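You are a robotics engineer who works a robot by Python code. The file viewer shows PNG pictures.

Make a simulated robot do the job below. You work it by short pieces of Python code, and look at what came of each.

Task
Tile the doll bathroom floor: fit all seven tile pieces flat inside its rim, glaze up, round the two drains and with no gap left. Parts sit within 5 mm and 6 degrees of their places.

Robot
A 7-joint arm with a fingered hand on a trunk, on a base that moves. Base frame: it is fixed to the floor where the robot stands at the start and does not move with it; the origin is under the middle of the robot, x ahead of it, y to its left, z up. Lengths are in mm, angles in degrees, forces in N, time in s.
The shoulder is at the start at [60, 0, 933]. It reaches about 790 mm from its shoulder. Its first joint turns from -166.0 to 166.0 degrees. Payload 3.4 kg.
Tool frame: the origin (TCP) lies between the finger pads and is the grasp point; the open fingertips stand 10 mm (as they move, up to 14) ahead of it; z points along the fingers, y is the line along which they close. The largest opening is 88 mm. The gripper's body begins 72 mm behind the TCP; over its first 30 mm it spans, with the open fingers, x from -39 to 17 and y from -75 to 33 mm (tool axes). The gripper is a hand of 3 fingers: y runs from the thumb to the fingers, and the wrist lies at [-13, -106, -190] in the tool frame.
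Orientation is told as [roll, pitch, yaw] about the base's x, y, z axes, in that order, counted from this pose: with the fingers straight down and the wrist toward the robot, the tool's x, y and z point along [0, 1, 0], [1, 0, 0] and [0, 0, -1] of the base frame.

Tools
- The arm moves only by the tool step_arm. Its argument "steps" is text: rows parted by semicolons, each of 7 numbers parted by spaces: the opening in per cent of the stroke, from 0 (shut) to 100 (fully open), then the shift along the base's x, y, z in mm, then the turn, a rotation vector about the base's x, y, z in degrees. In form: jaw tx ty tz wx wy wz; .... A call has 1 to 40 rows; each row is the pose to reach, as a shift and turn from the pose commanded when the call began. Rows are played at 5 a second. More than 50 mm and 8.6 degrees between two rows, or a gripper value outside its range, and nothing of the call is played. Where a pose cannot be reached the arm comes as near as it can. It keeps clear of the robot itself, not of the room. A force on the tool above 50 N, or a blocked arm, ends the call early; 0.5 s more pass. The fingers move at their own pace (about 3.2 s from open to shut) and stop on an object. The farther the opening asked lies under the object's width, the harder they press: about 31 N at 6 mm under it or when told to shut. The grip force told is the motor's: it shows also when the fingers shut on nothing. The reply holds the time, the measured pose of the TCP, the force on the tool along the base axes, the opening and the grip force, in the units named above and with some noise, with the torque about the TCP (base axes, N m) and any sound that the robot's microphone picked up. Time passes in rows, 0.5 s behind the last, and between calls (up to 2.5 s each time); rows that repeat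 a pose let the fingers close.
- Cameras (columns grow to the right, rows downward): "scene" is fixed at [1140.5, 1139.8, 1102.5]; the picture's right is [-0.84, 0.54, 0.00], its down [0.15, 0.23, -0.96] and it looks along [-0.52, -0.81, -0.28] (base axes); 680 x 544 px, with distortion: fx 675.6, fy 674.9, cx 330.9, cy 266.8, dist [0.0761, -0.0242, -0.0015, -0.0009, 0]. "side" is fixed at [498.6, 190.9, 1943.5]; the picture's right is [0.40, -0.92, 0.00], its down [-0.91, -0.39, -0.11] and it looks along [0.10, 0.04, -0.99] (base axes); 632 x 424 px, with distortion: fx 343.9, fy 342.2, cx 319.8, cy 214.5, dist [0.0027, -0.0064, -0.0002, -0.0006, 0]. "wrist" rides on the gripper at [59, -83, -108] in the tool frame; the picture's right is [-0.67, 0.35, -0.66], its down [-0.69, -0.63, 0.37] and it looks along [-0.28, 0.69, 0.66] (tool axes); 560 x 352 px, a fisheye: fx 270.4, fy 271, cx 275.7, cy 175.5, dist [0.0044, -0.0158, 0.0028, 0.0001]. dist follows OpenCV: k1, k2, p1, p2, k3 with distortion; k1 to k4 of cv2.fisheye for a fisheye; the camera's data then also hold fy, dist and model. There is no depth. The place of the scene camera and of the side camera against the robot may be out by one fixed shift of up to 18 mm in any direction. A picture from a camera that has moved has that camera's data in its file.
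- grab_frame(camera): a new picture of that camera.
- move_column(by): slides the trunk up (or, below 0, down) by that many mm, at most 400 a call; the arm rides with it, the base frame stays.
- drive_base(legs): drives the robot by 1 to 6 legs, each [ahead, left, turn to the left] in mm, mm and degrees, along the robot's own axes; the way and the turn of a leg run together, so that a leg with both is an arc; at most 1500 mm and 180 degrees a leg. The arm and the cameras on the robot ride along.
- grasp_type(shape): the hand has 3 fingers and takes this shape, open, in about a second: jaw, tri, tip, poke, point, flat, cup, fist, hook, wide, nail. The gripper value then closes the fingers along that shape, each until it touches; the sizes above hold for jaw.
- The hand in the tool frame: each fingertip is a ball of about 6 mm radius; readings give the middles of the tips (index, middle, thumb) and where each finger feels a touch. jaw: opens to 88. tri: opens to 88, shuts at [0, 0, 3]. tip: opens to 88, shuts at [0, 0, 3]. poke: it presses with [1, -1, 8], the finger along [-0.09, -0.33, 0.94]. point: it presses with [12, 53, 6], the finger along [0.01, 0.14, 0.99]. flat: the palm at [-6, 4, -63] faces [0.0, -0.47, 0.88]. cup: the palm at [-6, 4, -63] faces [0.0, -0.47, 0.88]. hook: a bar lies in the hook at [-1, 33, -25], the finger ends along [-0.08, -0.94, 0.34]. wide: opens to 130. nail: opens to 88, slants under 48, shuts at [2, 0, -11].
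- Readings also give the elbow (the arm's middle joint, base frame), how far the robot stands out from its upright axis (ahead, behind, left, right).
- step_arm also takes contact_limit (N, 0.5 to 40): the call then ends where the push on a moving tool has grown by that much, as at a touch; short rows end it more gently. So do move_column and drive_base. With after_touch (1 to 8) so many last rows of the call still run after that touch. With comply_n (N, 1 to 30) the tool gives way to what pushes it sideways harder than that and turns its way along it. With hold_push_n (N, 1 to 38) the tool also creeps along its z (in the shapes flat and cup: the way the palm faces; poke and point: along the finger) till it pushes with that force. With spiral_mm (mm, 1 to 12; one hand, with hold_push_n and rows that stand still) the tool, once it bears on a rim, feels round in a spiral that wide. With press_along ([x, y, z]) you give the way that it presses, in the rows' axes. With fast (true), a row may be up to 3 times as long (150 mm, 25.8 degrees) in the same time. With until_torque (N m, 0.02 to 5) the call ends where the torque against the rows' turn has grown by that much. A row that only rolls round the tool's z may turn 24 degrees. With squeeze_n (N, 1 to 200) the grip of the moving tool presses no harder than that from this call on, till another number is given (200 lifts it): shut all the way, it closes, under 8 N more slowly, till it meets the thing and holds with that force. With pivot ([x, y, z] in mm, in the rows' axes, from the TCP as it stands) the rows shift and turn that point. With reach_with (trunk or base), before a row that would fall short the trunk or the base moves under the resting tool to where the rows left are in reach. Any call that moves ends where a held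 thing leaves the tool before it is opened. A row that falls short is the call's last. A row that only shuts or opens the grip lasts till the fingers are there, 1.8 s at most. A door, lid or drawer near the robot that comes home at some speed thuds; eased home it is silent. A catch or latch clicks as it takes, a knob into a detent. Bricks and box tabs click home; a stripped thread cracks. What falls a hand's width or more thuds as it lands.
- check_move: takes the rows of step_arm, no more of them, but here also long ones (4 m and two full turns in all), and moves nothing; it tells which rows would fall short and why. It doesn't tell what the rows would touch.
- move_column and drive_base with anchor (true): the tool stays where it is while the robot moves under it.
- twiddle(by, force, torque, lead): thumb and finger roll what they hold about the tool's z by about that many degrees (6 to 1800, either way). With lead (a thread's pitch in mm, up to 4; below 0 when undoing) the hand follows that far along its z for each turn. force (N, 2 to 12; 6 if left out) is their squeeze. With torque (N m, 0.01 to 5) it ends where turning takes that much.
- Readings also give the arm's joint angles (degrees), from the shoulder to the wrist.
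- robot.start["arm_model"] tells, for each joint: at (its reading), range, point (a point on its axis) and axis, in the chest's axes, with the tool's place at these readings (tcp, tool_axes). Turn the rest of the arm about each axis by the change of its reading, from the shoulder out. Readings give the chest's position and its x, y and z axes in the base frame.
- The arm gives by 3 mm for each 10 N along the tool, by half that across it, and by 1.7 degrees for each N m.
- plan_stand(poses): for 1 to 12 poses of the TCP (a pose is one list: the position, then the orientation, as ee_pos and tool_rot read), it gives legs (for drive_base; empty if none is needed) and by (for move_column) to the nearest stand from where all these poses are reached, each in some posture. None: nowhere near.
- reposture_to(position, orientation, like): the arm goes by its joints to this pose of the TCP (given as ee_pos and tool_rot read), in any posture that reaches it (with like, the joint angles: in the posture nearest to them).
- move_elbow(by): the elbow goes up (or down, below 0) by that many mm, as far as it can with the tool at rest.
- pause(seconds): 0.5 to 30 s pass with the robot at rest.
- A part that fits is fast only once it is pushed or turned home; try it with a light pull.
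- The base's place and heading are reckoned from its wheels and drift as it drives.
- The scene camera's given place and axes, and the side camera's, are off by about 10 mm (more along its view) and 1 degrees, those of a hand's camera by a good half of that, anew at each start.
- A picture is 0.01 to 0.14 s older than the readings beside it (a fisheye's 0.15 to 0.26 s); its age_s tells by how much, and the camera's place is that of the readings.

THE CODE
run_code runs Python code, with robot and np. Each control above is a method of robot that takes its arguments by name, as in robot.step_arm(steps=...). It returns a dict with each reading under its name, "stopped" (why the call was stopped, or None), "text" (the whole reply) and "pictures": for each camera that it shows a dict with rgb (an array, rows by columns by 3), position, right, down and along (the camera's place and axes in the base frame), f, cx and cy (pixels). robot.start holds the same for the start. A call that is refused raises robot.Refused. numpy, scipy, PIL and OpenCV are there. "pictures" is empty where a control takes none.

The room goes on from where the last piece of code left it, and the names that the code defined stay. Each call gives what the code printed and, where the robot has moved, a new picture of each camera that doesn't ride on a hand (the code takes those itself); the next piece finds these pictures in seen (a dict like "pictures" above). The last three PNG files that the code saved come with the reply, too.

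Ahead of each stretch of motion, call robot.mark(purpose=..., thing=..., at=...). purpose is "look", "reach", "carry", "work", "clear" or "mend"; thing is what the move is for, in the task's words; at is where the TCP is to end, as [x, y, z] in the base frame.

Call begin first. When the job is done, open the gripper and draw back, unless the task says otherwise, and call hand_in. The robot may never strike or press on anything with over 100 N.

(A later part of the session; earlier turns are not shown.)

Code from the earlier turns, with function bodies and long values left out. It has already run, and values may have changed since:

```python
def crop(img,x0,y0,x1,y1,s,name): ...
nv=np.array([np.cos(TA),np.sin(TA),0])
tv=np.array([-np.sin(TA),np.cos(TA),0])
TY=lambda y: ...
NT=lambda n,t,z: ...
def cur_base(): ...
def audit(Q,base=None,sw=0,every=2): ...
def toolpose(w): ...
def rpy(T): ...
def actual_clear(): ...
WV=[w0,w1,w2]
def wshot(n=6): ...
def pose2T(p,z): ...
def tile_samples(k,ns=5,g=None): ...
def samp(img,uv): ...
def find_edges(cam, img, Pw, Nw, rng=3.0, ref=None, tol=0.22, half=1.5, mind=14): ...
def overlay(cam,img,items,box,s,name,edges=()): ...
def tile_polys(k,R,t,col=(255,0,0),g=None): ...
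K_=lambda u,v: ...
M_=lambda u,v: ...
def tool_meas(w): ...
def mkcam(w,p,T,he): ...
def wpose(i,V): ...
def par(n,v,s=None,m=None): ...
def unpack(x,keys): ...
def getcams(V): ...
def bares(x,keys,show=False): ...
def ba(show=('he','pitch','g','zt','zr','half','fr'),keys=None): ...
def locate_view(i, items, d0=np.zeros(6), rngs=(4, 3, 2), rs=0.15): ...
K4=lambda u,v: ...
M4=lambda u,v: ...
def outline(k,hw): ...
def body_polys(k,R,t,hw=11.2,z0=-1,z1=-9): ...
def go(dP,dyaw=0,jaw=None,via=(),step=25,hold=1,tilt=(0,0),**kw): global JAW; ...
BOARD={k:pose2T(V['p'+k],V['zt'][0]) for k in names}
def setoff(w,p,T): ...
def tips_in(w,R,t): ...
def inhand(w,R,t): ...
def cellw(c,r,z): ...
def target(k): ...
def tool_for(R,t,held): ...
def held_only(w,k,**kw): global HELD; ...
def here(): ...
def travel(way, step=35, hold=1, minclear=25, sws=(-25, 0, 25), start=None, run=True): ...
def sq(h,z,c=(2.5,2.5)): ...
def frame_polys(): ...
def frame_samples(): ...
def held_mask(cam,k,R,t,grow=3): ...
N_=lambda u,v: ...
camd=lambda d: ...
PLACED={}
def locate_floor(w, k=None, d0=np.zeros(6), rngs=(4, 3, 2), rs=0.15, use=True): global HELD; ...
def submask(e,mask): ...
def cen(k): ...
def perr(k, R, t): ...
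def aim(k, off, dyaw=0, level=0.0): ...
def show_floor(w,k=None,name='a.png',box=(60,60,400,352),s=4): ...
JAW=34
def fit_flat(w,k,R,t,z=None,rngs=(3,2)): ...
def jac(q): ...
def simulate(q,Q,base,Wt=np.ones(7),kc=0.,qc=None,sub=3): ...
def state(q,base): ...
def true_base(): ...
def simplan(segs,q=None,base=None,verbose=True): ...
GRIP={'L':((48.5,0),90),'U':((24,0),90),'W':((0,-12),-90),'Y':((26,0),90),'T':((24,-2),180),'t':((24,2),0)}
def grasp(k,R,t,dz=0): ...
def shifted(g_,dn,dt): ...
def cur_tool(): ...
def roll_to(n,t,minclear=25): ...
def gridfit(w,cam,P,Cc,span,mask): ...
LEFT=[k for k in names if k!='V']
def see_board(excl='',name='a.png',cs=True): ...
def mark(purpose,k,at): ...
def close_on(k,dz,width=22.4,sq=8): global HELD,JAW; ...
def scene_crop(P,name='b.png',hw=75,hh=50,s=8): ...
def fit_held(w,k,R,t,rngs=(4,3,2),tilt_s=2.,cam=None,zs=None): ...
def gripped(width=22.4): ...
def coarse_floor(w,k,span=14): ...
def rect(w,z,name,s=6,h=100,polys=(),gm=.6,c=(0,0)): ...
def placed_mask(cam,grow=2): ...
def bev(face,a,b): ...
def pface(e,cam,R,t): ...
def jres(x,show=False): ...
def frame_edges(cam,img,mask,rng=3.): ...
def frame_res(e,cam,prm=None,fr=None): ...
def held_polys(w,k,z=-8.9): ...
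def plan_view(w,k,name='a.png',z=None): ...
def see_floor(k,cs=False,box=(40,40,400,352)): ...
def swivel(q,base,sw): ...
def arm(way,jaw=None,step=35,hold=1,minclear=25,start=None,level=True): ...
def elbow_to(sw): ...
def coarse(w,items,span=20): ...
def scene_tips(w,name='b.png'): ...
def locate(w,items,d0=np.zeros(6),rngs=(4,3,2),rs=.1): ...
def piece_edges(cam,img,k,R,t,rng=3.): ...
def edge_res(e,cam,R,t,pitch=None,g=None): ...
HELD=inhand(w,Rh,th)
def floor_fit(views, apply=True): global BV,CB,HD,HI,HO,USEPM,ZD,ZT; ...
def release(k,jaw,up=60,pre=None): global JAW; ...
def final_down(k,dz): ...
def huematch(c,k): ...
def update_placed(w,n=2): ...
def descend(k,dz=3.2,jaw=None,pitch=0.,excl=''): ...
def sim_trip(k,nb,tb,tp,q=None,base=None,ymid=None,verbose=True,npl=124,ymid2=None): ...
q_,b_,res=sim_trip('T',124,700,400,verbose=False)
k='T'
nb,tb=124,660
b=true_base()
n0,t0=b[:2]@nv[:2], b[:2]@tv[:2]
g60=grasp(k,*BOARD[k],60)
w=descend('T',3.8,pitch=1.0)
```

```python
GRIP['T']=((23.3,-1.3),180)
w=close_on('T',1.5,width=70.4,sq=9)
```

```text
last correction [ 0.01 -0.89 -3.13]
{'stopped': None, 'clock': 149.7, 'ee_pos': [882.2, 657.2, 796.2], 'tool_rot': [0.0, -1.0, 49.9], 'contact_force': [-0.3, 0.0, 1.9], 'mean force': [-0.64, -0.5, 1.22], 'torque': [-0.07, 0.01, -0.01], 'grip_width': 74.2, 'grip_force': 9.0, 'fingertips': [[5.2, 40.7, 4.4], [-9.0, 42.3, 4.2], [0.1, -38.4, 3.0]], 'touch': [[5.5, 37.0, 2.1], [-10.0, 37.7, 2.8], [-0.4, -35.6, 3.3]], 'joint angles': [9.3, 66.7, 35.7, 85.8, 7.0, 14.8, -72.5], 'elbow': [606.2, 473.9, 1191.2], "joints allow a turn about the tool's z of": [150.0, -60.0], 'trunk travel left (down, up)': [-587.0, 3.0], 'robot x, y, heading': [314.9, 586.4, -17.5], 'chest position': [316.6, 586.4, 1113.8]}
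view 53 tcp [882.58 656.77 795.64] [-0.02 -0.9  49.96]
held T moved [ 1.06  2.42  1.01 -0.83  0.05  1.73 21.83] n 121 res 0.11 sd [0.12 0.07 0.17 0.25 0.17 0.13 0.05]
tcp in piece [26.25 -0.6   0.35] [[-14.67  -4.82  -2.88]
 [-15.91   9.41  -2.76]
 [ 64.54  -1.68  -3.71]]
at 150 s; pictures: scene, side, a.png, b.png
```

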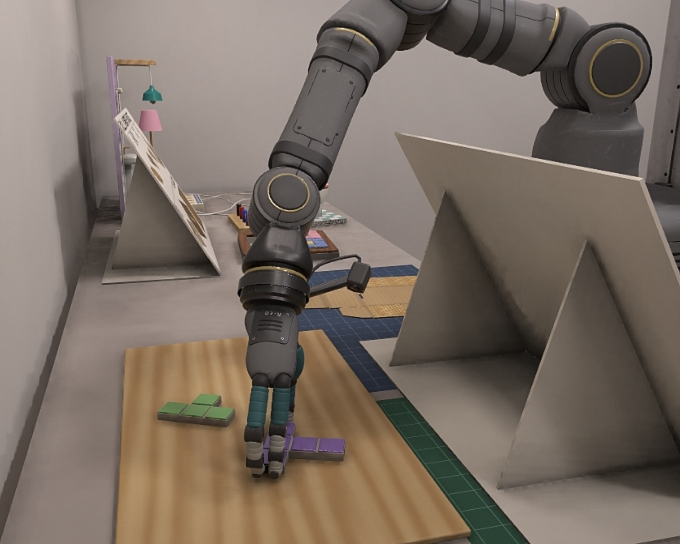

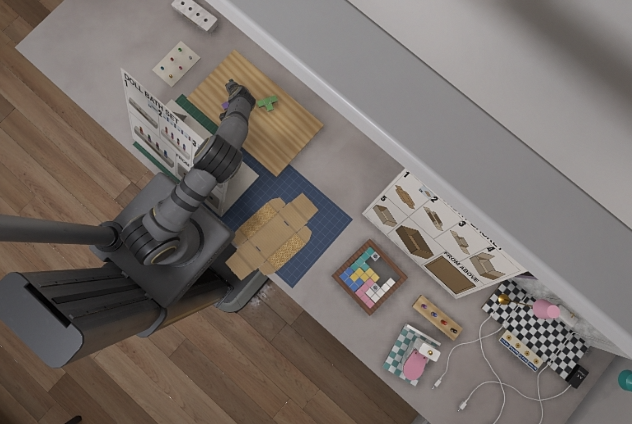

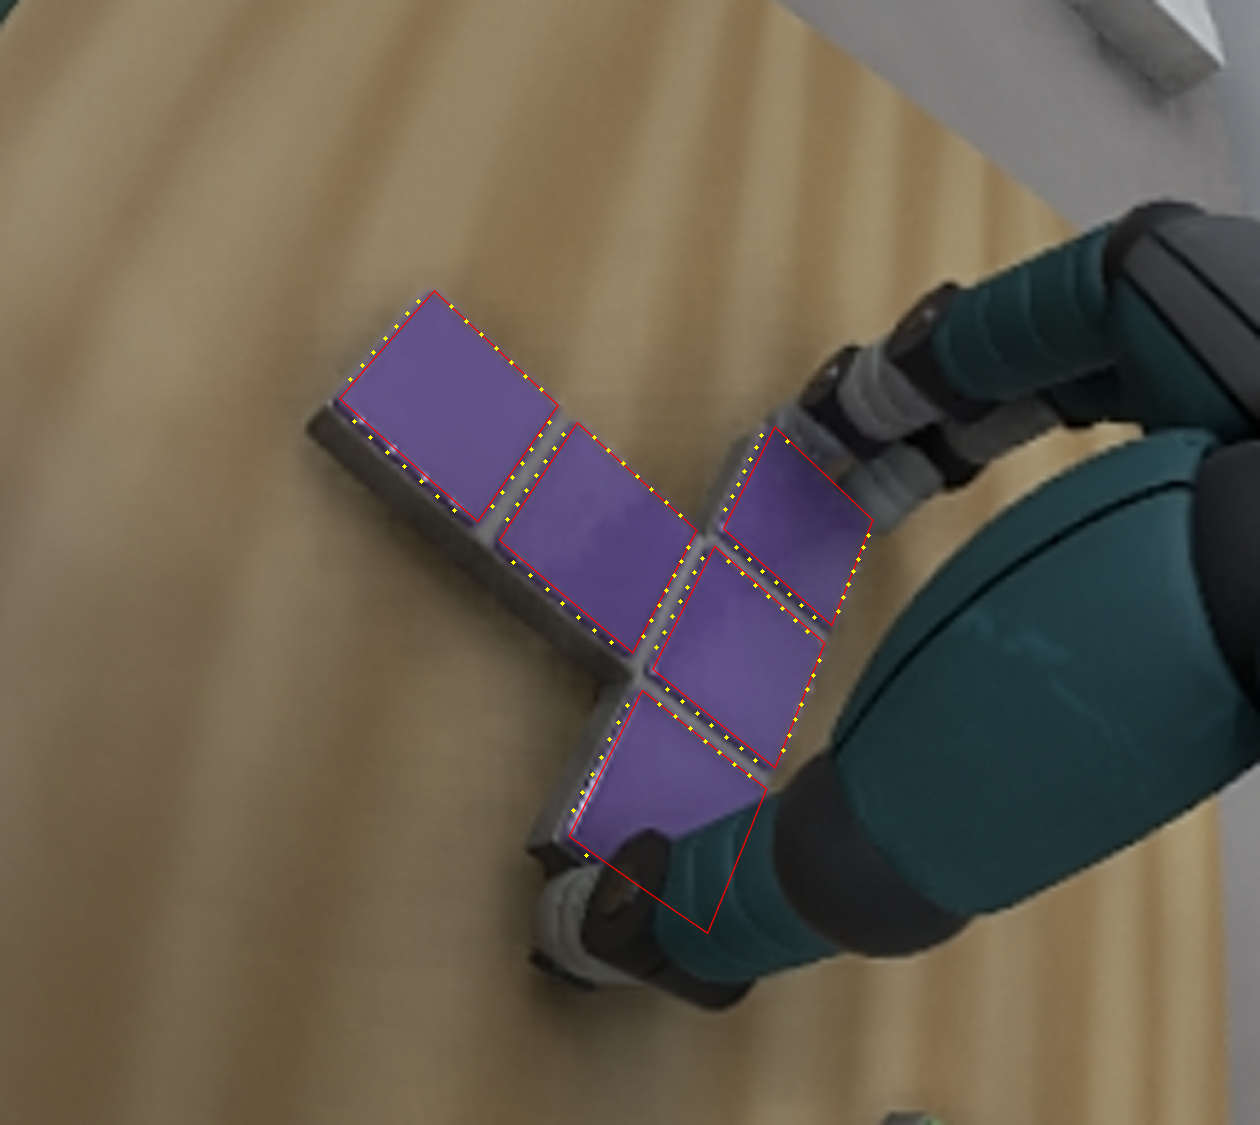

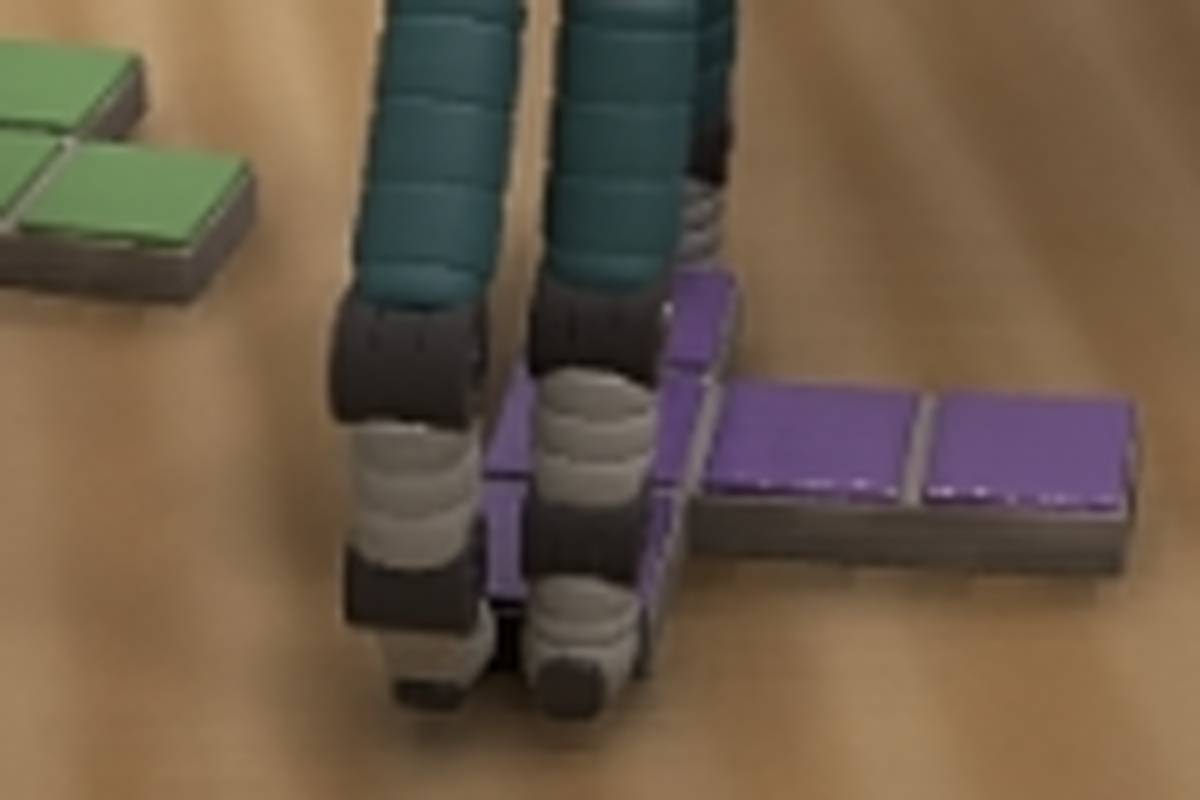

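```python
LEFT.remove(k)
pT,TT=tool_for(*target(k),HELD); mark('carry',k,pT)
arm([grasp(k,*BOARD[k],22),shifted(grasp(k,*BOARD[k],60),-5,-20)],step=14,hold=0,start=here(),level=False)
print(gripped(72)); w=wshot(); print(held_only(w,k)); scene_crop(w['tool'][0],'c.png',70,55,8)
```

```text
arm clear (64, 'easel', 15) sw 30 D 444 maxD 464 lim 54 dq 4 q [13.0, 55.0, 37.0, 93.0, 9.0, 19.0, -70.0]
{'stopped': None, 'clock': 151.6, 'ee_pos': [871.5, 640.2, 854.9], 'tool_rot': [0.1, -0.9, 49.3], 'contact_force': [0.2, -0.4, -0.6], 'torque': [0.01, 0.01, -0.01], 'grip_width': 74.8, 'grip_force': 8.8, 'fingertips': [[5.2, 40.7, 4.4], [-9.0, 42.3, 4.2], [0.6, -38.2, 3.8]], 'touch': [[4.6, 36.7, 2.0], [-10.2, 36.9, 3.0], [0.3, -34.1, 1.3]], 'joint angles': [14.4, 55.8, 38.1, 93.7, 8.3, 17.9, -70.3], 'elbow': [577.4, 463.6, 1240.1], "joints allow a turn about the tool's z of": [60.0, -70.0], 'trunk travel left (down, up)': [-587.0, 3.0], 'robot x, y, heading': [314.9, 586.5, -17.5], 'chest position': [316.6, 586.4, 1113.8]}
True
view 54 tcp [870.9  638.68 854.22] [-0.02 -0.96 49.42]
held T moved [-0.11  0.12 -0.52  0.03 -0.98 -0.05 21.9 ] n 122 res 0.14 sd [0.12 0.07 0.17 0.26 0.18 0.13 0.05]
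in hand [ 0.18 26.25  1.14] piece rpy [   1.18   -0.02 -129.19]
(array([[-0.63195813,  0.77484205, -0.01577084],
       [-0.77500245, -0.63181789,  0.01331759],
       [ 0.00035473,  0.0206386 ,  0.99978694]]), array([889.80722125, 659.79367203, 853.84781759]))
at 152 s; pictures: scene, side, c.png
```

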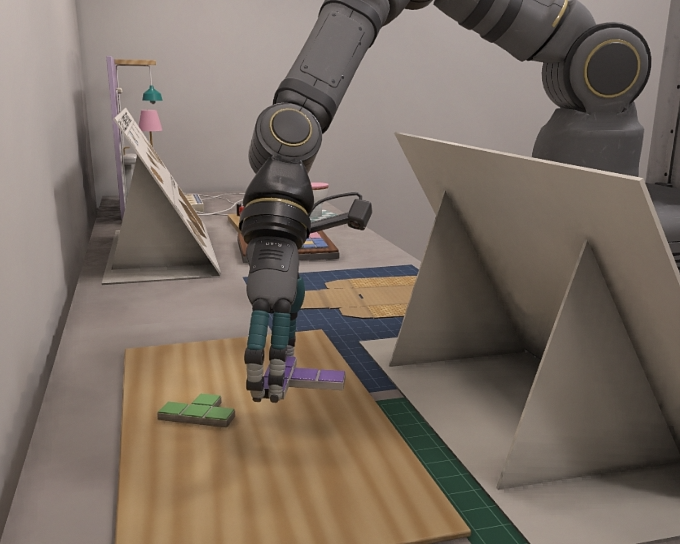

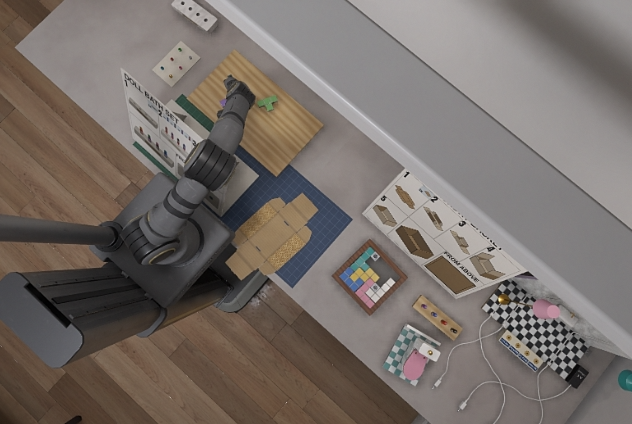

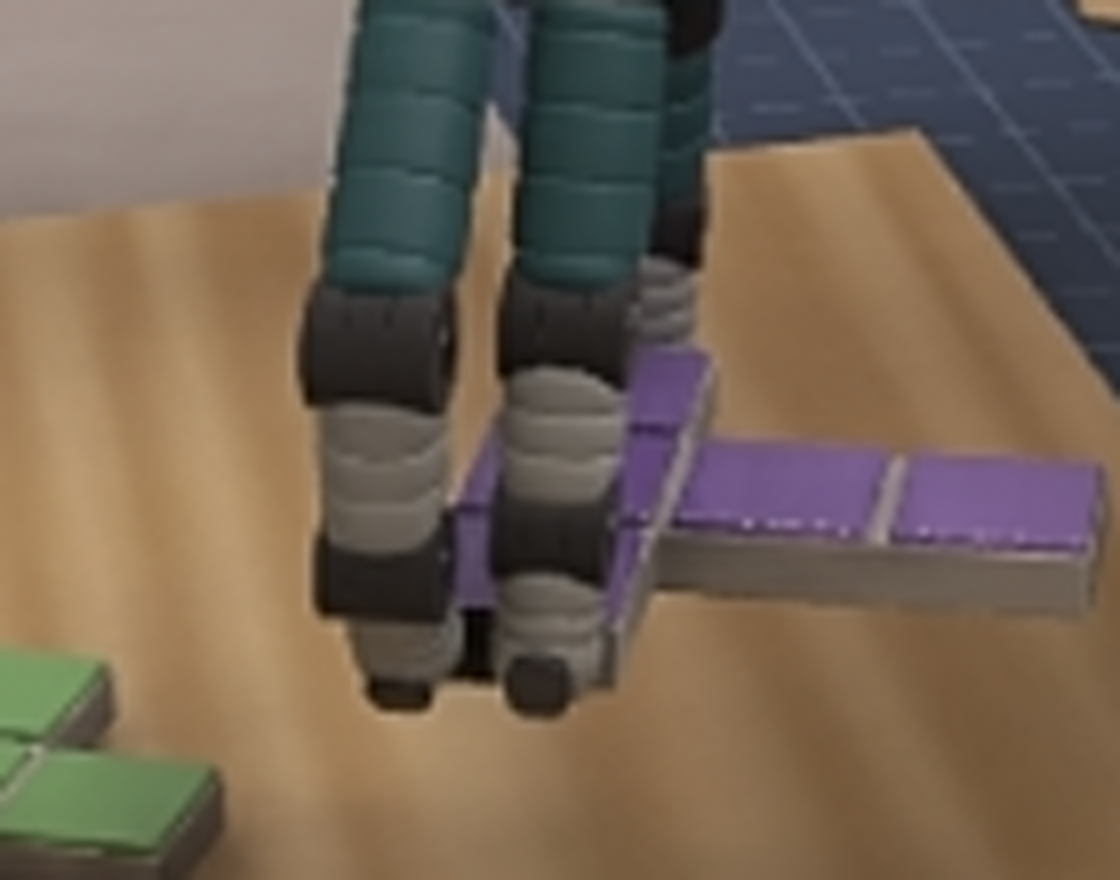

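```python
pT,TT=tool_for(*target(k),HELD); yT=rpy(TT)[2]; print(pT,rpy(TT))
way=[NT(550,350,872)+[58],list(pT+NT(4,20,47))+[yT],list(pT+[0,0,27])+[yT]]
simplan([('drive',(124,410)),('arm',way)])
roll_to(124,410)
arm(way,hold=2,level=False)
w=see_floor(k,True); print(actual_clear())
```

```text
[539.45196448 -54.11555926 803.78848652] [ 1.20797364 -0.92538313 65.71372639]
  drive clear (79, 'easel', 17) sw 31 D 442 maxD 442 lim 53 dq 0 q [14.0, 56.0, 38.0, 94.0, 8.0, 18.0, -70.0]
  arm clear (62, 'bottles', 28) sw 37 D 540 maxD 540 lim 34 dq 10 q [67.0, 76.0, 37.0, 54.0, -9.0, 81.0, -127.0]
  drive clear (79, 'easel', 17) sw 31 D 442 maxD 442 lim 53 dq 0 q [14.0, 56.0, 38.0, 94.0, 8.0, 18.0, -70.0]
leg [-2.5, -245.0, 0.0]
{'stopped': None, 'clock': 153.5, 'ee_pos': [794.7, 410.5, 854.7], 'tool_rot': [-0.1, -1.2, 49.8], 'contact_force': [-1.1, -0.6, -0.8], 'torque': [-0.03, -0.01, -0.01], 'grip_width': 74.8, 'grip_force': 9.0, 'fingertips': [[5.2, 40.7, 4.4], [-9.0, 42.3, 4.2], [0.6, -38.2, 3.8]], 'touch': [[5.2, 37.0, 2.5], [-9.7, 37.7, 3.1], [0.3, -33.8, 1.7]], 'joint angles': [14.8, 55.9, 38.5, 94.0, 8.3, 17.7, -70.7], 'elbow': [502.4, 230.5, 1237.3], 'trunk travel left (down, up)': [-587.0, 3.0], 'robot x, y, heading': [239.9, 354.8, -17.2], 'chest position': [240.3, 354.4, 1113.9]}
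  arm clear (62, 'bottles', 28) sw 37 D 541 maxD 541 lim 34 dq 10 q [68.0, 76.0, 37.0, 54.0, -9.0, 81.0, -128.0]
{'stopped': None, 'clock': 158.2, 'ee_pos': [535.2, -56.9, 830.5], 'tool_rot': [0.1, -1.1, 65.6], 'contact_force': [0.3, 0.6, -0.2], 'mean force': [0.21, 0.02, -0.28], 'torque': [-0.01, 0.01, -0.02], 'grip_width': 70.5, 'grip_force': 8.8, 'fingertips': [[5.2, 40.7, 4.4], [-8.7, 42.0, 3.1], [-0.1, -38.1, 3.3]], 'touch': [[4.3, 37.0, 2.7], [-8.6, 37.8, 2.8], [0.5, -33.9, 2.6]], 'joint angles': [67.5, 78.3, 38.7, 50.8, -10.1, 83.4, -127.3], 'elbow': [341.8, 76.6, 1141.5], "joints allow a turn about the tool's z of": [320.0, -50.0], 'trunk travel left (down, up)': [-587.0, 3.0], 'robot x, y, heading': [240.0, 355.0, -17.2], 'chest position': [239.6, 351.8, 1115.1]}
view 55 tcp [536.17 -58.   831.81] [ 0.12 -1.11 65.6 ]
coarse [0.034 0.    2.   ] 208
held T moved [ 0.49  0.39  1.04  1.62  1.97  0.48 21.87] n 112 res 0.11 sd [0.11 0.12 0.19 0.27 0.21 0.16 0.05]
floor [-1.92  1.79  0.2  -0.16 -0.15 -0.19] 63 [('V', 133), ('L', 67), ('U', 140), ('W', 93), ('Y', 131)] res 0.14 sd [0.1  0.08 0.18 0.07 0.08 0.05]
T error [ 2.1  -2.55 28.29 -1.14  0.79  0.22]
force in floor axes [-0.1  0.2 -0.3]
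((58, 'bottles', 28), np.float64(38.5), 546)
at 158 s; pictures: scene, side, a.png, b.png, c.png
```

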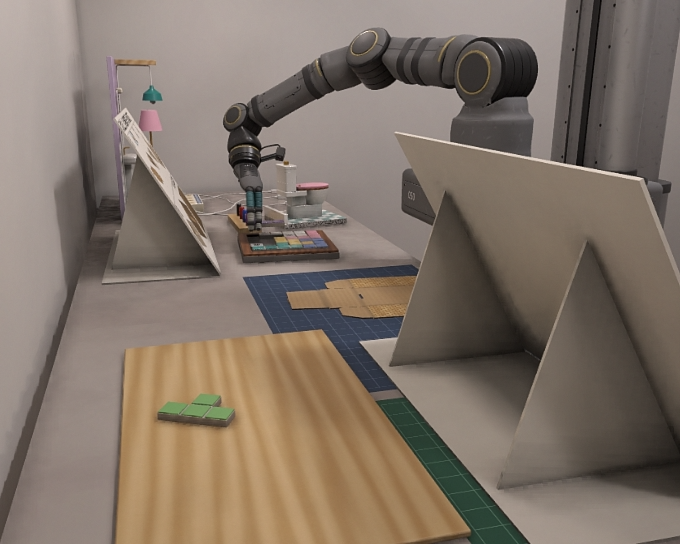

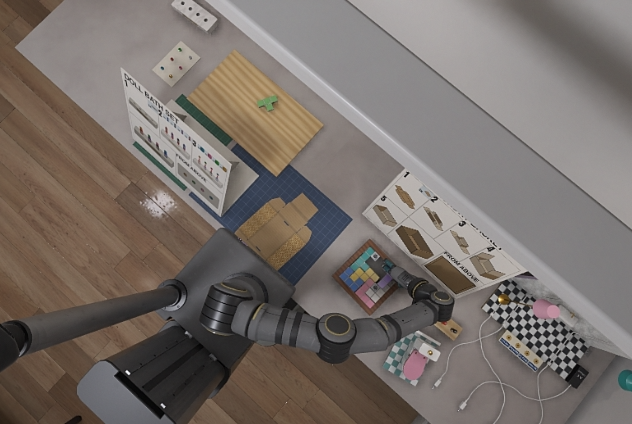

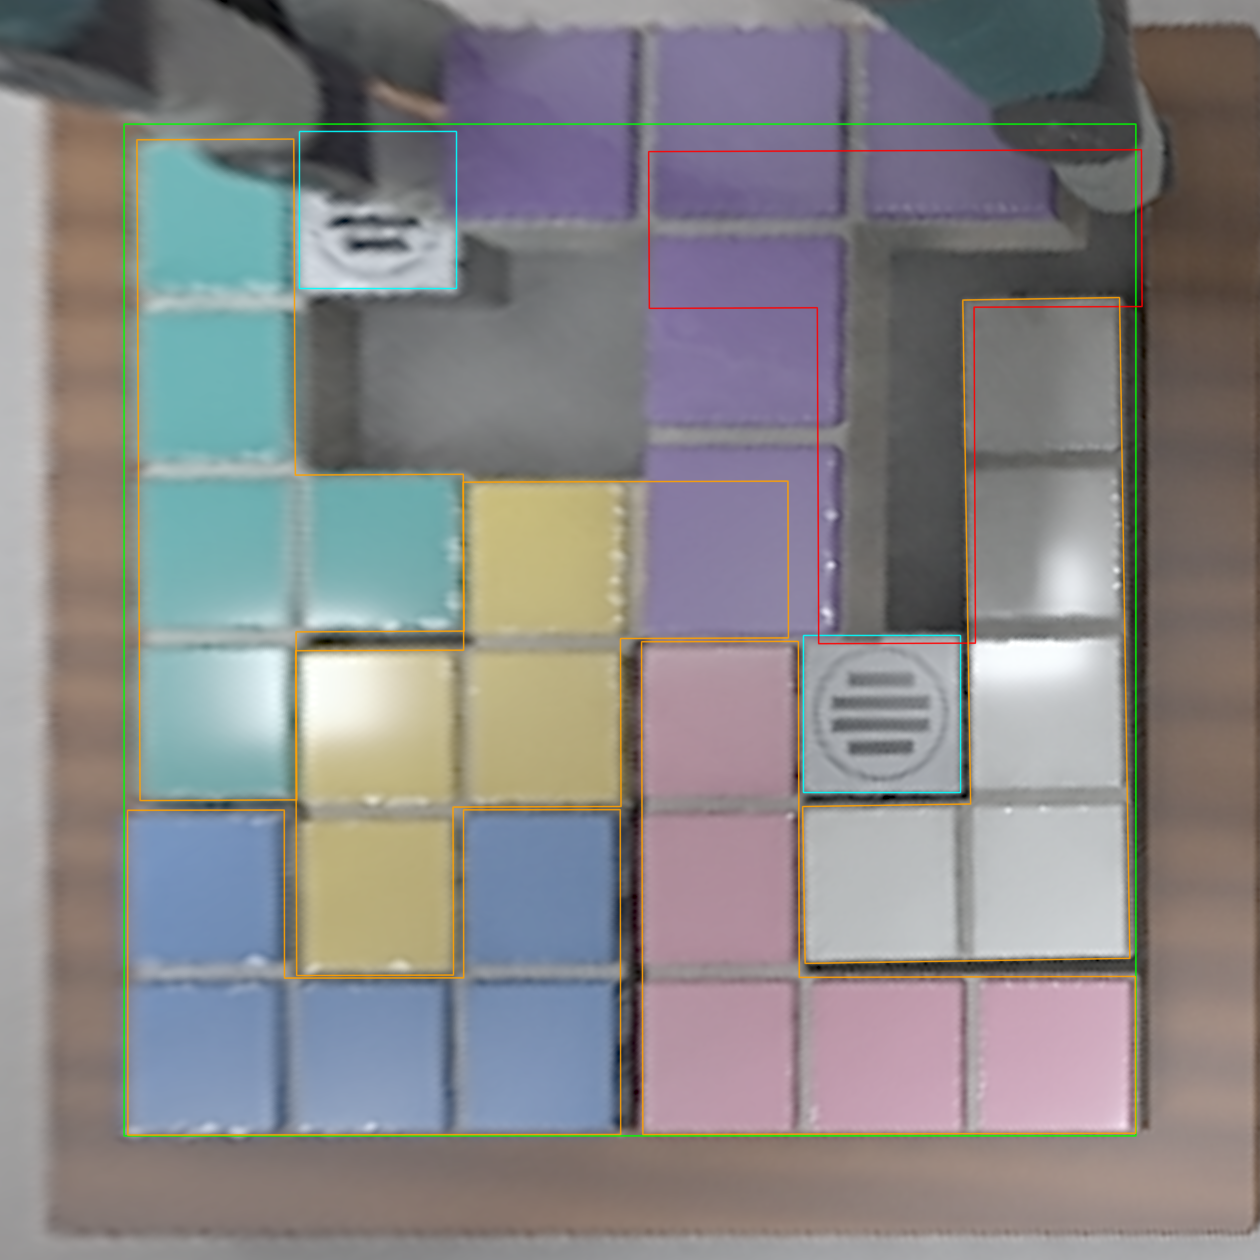

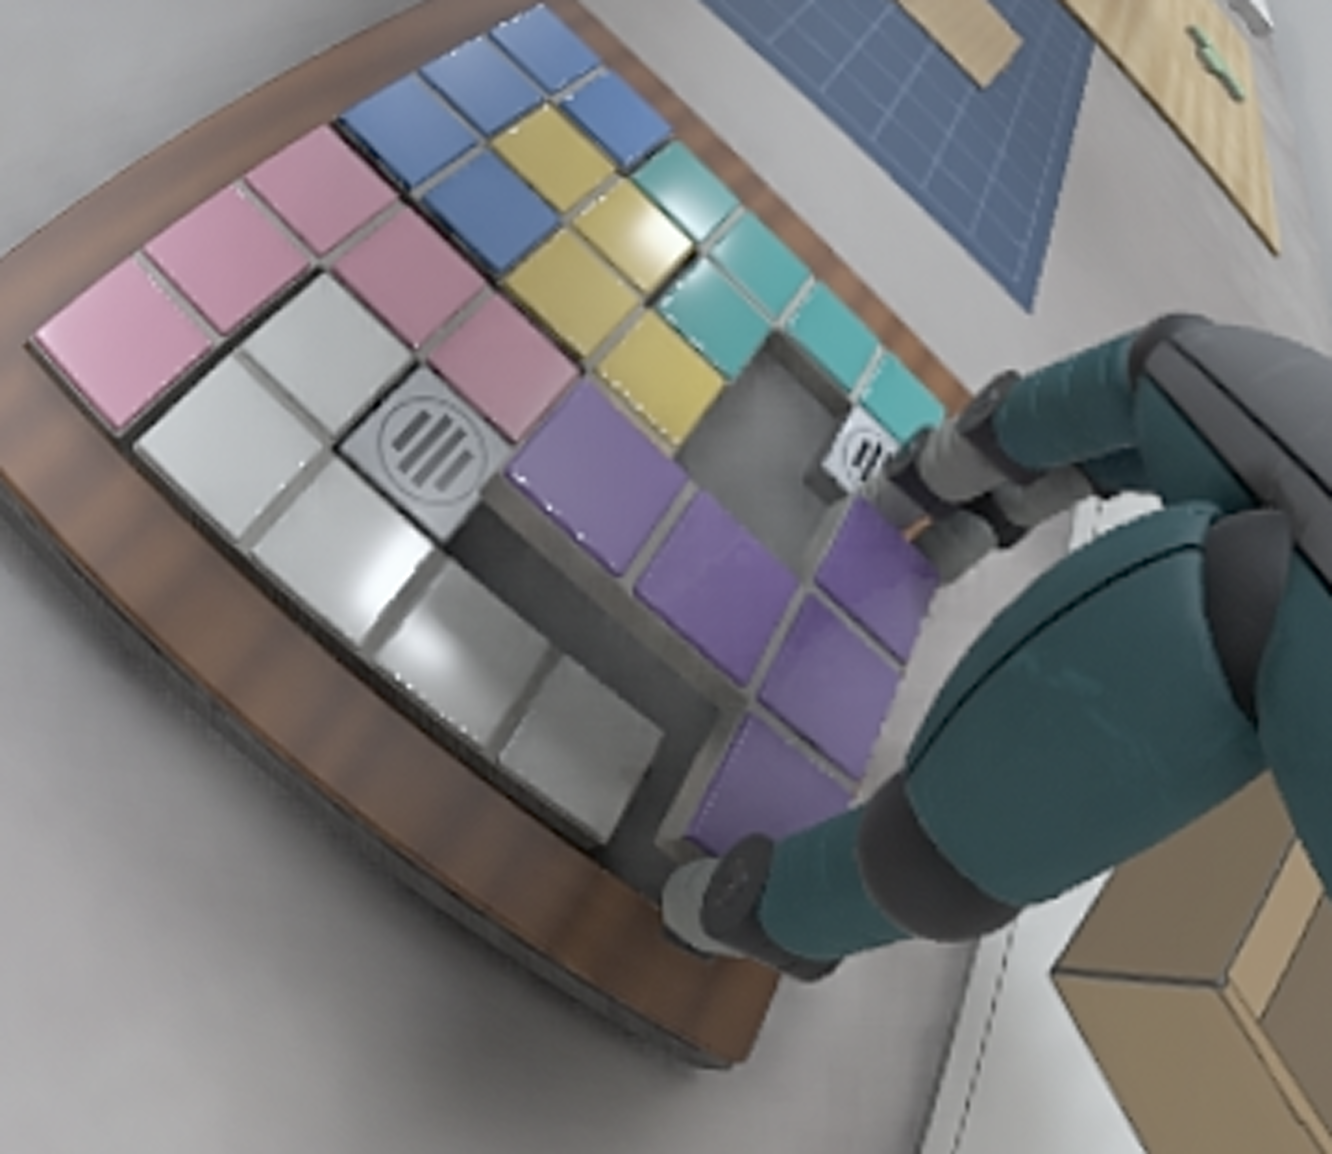

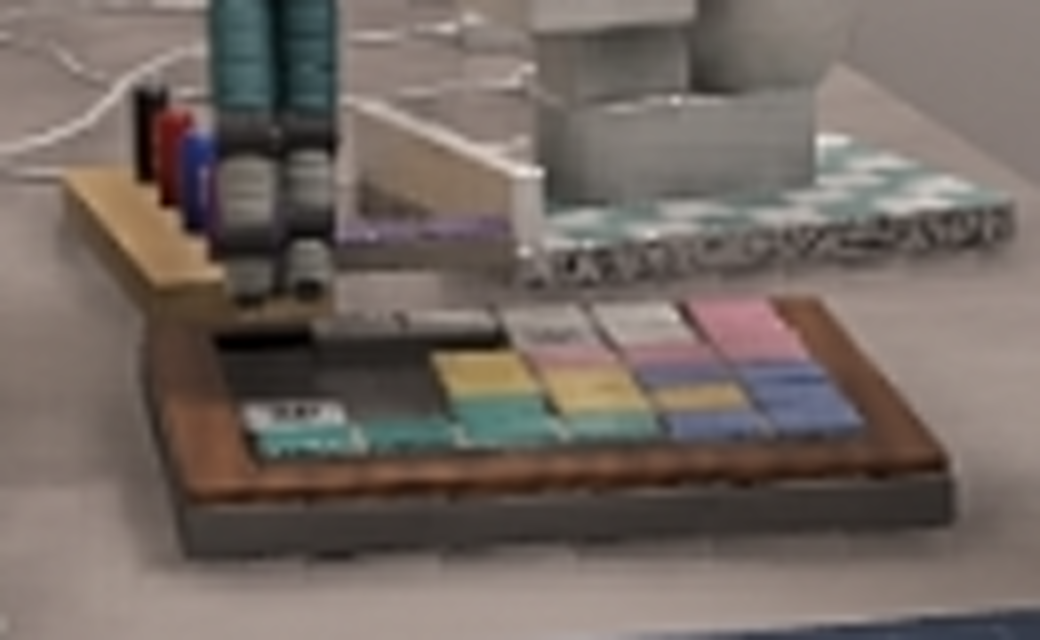

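```python
PLACED['W']=fit_flat(WV[50],'W',*PLACED['W'])
for kk in PLACED: fit_flat(w,kk,*PLACED[kk])
w=see_floor(k)
dP,dy,tl=aim('T',[-0.7,0.2,12],dyaw=0.5,level=.5); print(dP,dy,tl)
r=go(dP,dy,via=[list(dP*[.95,.95,.5])+[dy,JAW]],step=7,hold=2,tilt=tl); print(r['stopped']); w=see_floor('T')
```

```text
W flat: moved [-0.2  -0.88  0.32] n 121 res 0.18 error [ 0.35 -1.92  0.    0.    0.    0.51]
V flat: moved [-0.03  0.01 -0.05] n 133 res 0.13 error [ 0.98 -0.85  0.    0.    0.    0.11]
L flat: moved [ 0.04 -0.03  0.14] n 67 res 0.14 error [-0.4   0.09  0.    0.    0.    1.03]
U flat: moved [ 0.03 -0.01  0.25] n 140 res 0.3 error [-0.56 -0.89  0.    0.    0.    0.31]
W flat: moved [ 0.13  0.14 -0.21] n 98 res 0.37 error [ 0.17 -1.85  0.    0.    0.    0.3 ]
Y flat: moved [-0.02 -0.19  0.01] n 130 res 0.33 error [ 1.18 -1.04  0.    0.    0.    0.28]
view 56 tcp [536.17 -58.   831.81] [ 0.12 -1.11 65.6 ]
held T moved [-0.03 -0.04  0.06  0.01  0.09  0.05 21.87] n 110 res 0.11 sd [0.12 0.12 0.2  0.27 0.22 0.16 0.05]
floor [ 0.   -0.01  0.12 -0.16 -0.13 -0.01] 61 [('V', 133), ('L', 66), ('U', 140), ('W', 98), ('Y', 130)] res 0.11 sd [0.1  0.08 0.18 0.07 0.07 0.05]
T error [ 2.16 -2.55 28.28 -1.24  0.76  0.27]
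force in floor axes [-0.1  0.2 -0.3]
[  3.67892203   1.60970398 -16.11000309] 0.23368666461397067 [-0.58924866 -0.42571679]
{'stopped': None, 'clock': 159.6, 'ee_pos': [540.0, -54.8, 814.3], 'tool_rot': [-0.4, -1.0, 65.9], 'contact_force': [-0.2, 0.0, 0.2], 'mean force': [0.43, -0.23, -0.43], 'torque': [0.0, -0.01, -0.01], 'grip_width': 71.9, 'grip_force': 9.1, 'fingertips': [[5.2, 40.7, 4.4], [-8.7, 42.0, 3.1], [-0.1, -38.1, 3.3]], 'touch': [[5.4, 37.3, 2.4], [-8.5, 37.8, 3.2], [0.1, -33.6, 2.9]], 'joint angles': [66.7, 80.2, 38.3, 50.1, -10.5, 81.8, -128.3], 'elbow': [345.6, 76.5, 1132.7], "joints allow a turn about the tool's z of": [330.0, -50.0], 'trunk travel left (down, up)': [-587.0, 3.0], 'robot x, y, heading': [240.0, 355.0, -17.2], 'chest position': [239.6, 351.8, 1115.1]}
None
view 57 tcp [540.56 -56.08 814.82] [-0.43 -1.01 66.  ]
held T moved [-0.5  -0.09  0.4   0.07  0.18 -0.38 21.86] n 108 res 0.16 sd [0.13 0.14 0.23 0.27 0.24 0.17 0.05]
floor [ 1.33  1.59  0.22 -0.11 -0.12  0.15] 68 [('V', 136), ('L', 76), ('U', 134), ('W', 117), ('Y', 130)] res 0.12 sd [0.07 0.07 0.15 0.06 0.06 0.04]
T error [-3.06  1.05 12.06 -0.94  0.68  0.4 ]
force in floor axes [ 0.   0.5 -0.4]
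at 160 s; pictures: scene, side, a.png, b.png, c.png
```

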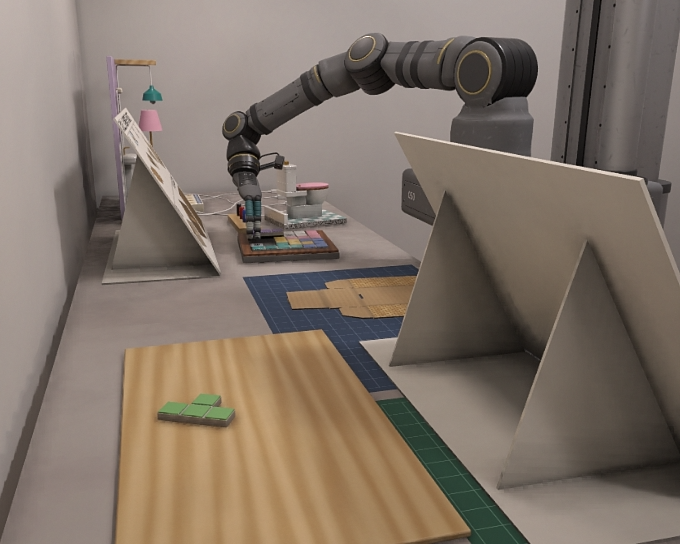

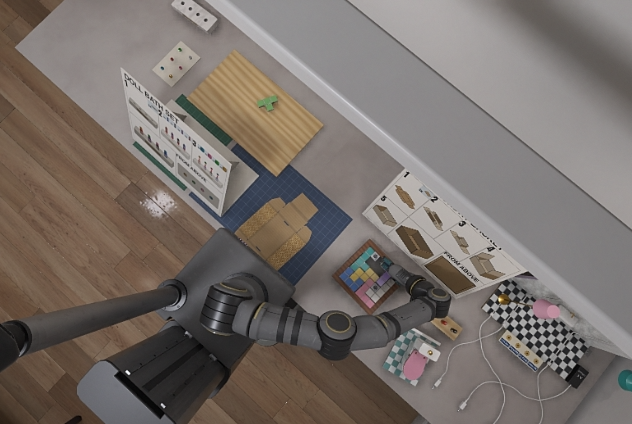

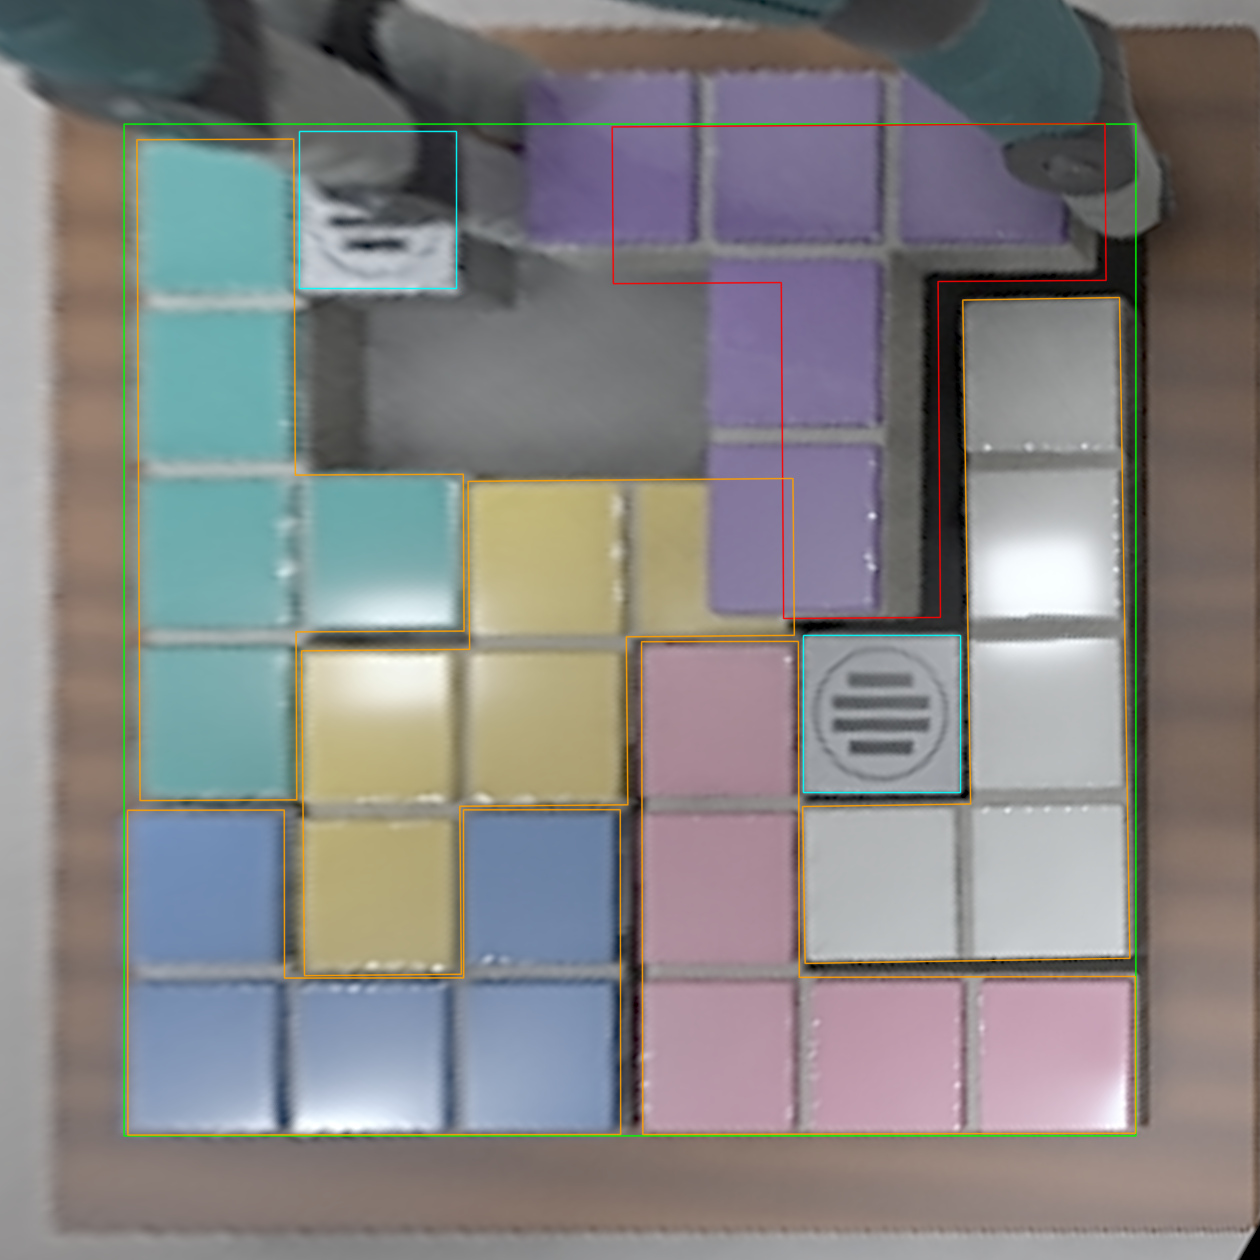

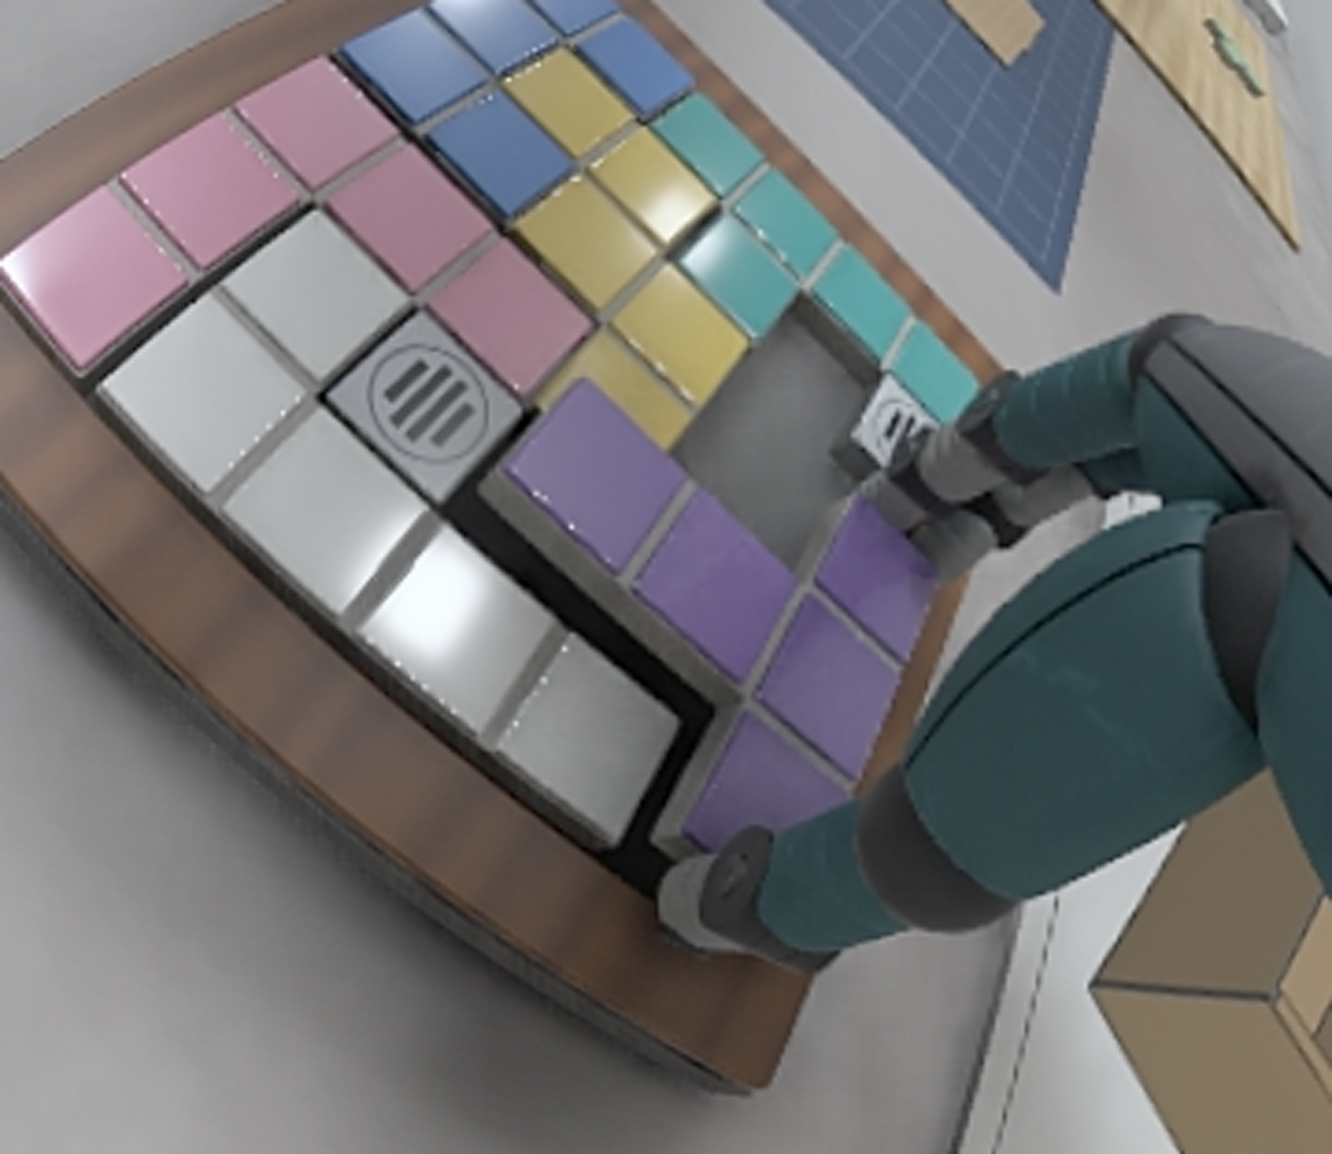

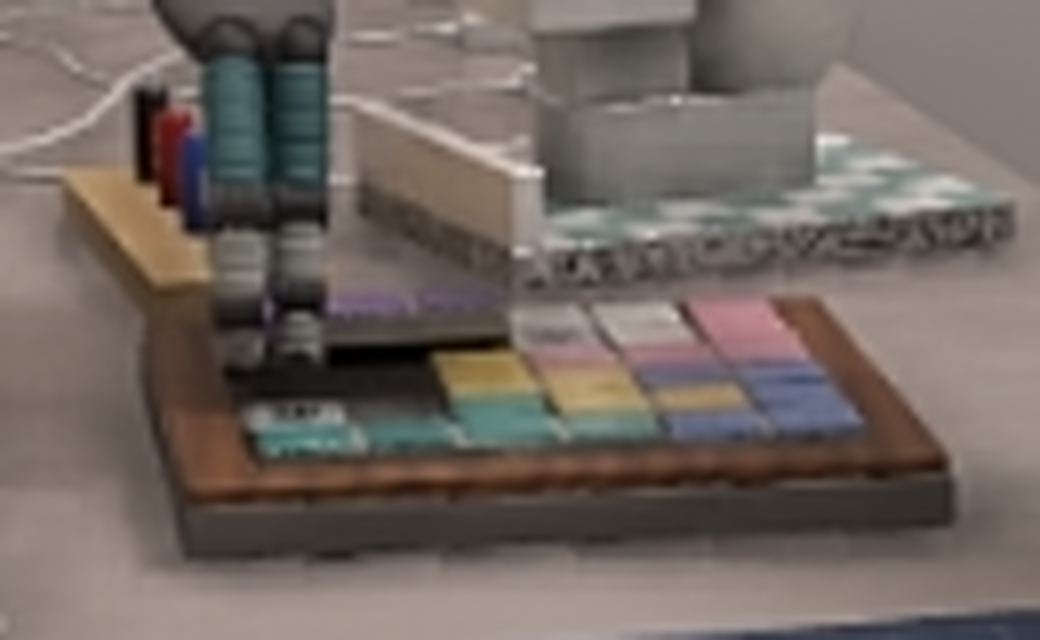

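```python
dP,dy,tl=aim('T',[-0.8,0.4,10.2],dyaw=0.5); print(dP,dy,tl)
r=go(dP,0,step=1.6,hold=2,contact_limit=2.5); print(r['stopped']); w=see_floor('T')
```

```text
[-1.46612128 -1.80576633 -1.85724175] 0.10413325203119635 [-0. -0.]
{'stopped': None, 'clock': 161.0, 'ee_pos': [539.7, -55.3, 813.2], 'tool_rot': [-0.4, -1.0, 65.9], 'contact_force': [-0.1, 0.7, -0.3], 'mean force': [-0.25, -0.15, -0.21], 'torque': [0.0, 0.0, 0.0], 'grip_width': 71.9, 'grip_force': 9.0, 'fingertips': [[5.2, 40.7, 4.4], [-8.7, 42.0, 3.1], [-0.1, -38.1, 3.3]], 'touch': [[4.7, 37.2, 1.5], [-9.3, 38.2, 2.8], [-0.2, -34.7, 1.9]], 'joint angles': [66.6, 80.7, 38.2, 49.4, -10.5, 82.0, -128.5], 'elbow': [349.1, 75.8, 1132.3], "joints allow a turn about the tool's z of": [300.0, -50.0], 'trunk travel left (down, up)': [-587.0, 3.0], 'robot x, y, heading': [240.0, 355.0, -17.2], 'chest position': [239.6, 351.8, 1115.1]}
None
view 58 tcp [539.98 -54.77 811.87] [-0.32 -1.05 66.04]
held T moved [ 0.07  0.16 -0.22  0.06 -0.08 -0.1  21.84] n 111 res 0.14 sd [0.13 0.14 0.23 0.28 0.24 0.17 0.05]
floor [-0.85 -1.56  0.08 -0.14 -0.22 -0.08] 59 [('V', 137), ('L', 80), ('U', 134), ('W', 119), ('Y', 130)] res 0.14 sd [0.08 0.08 0.15 0.06 0.07 0.05]
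T error [-1.68  0.32  9.67 -0.85  0.81  0.24]
force in floor axes [ 0.2 -0.2 -0.2]
at 161 s; pictures: scene, side, a.png, b.png, c.png
```

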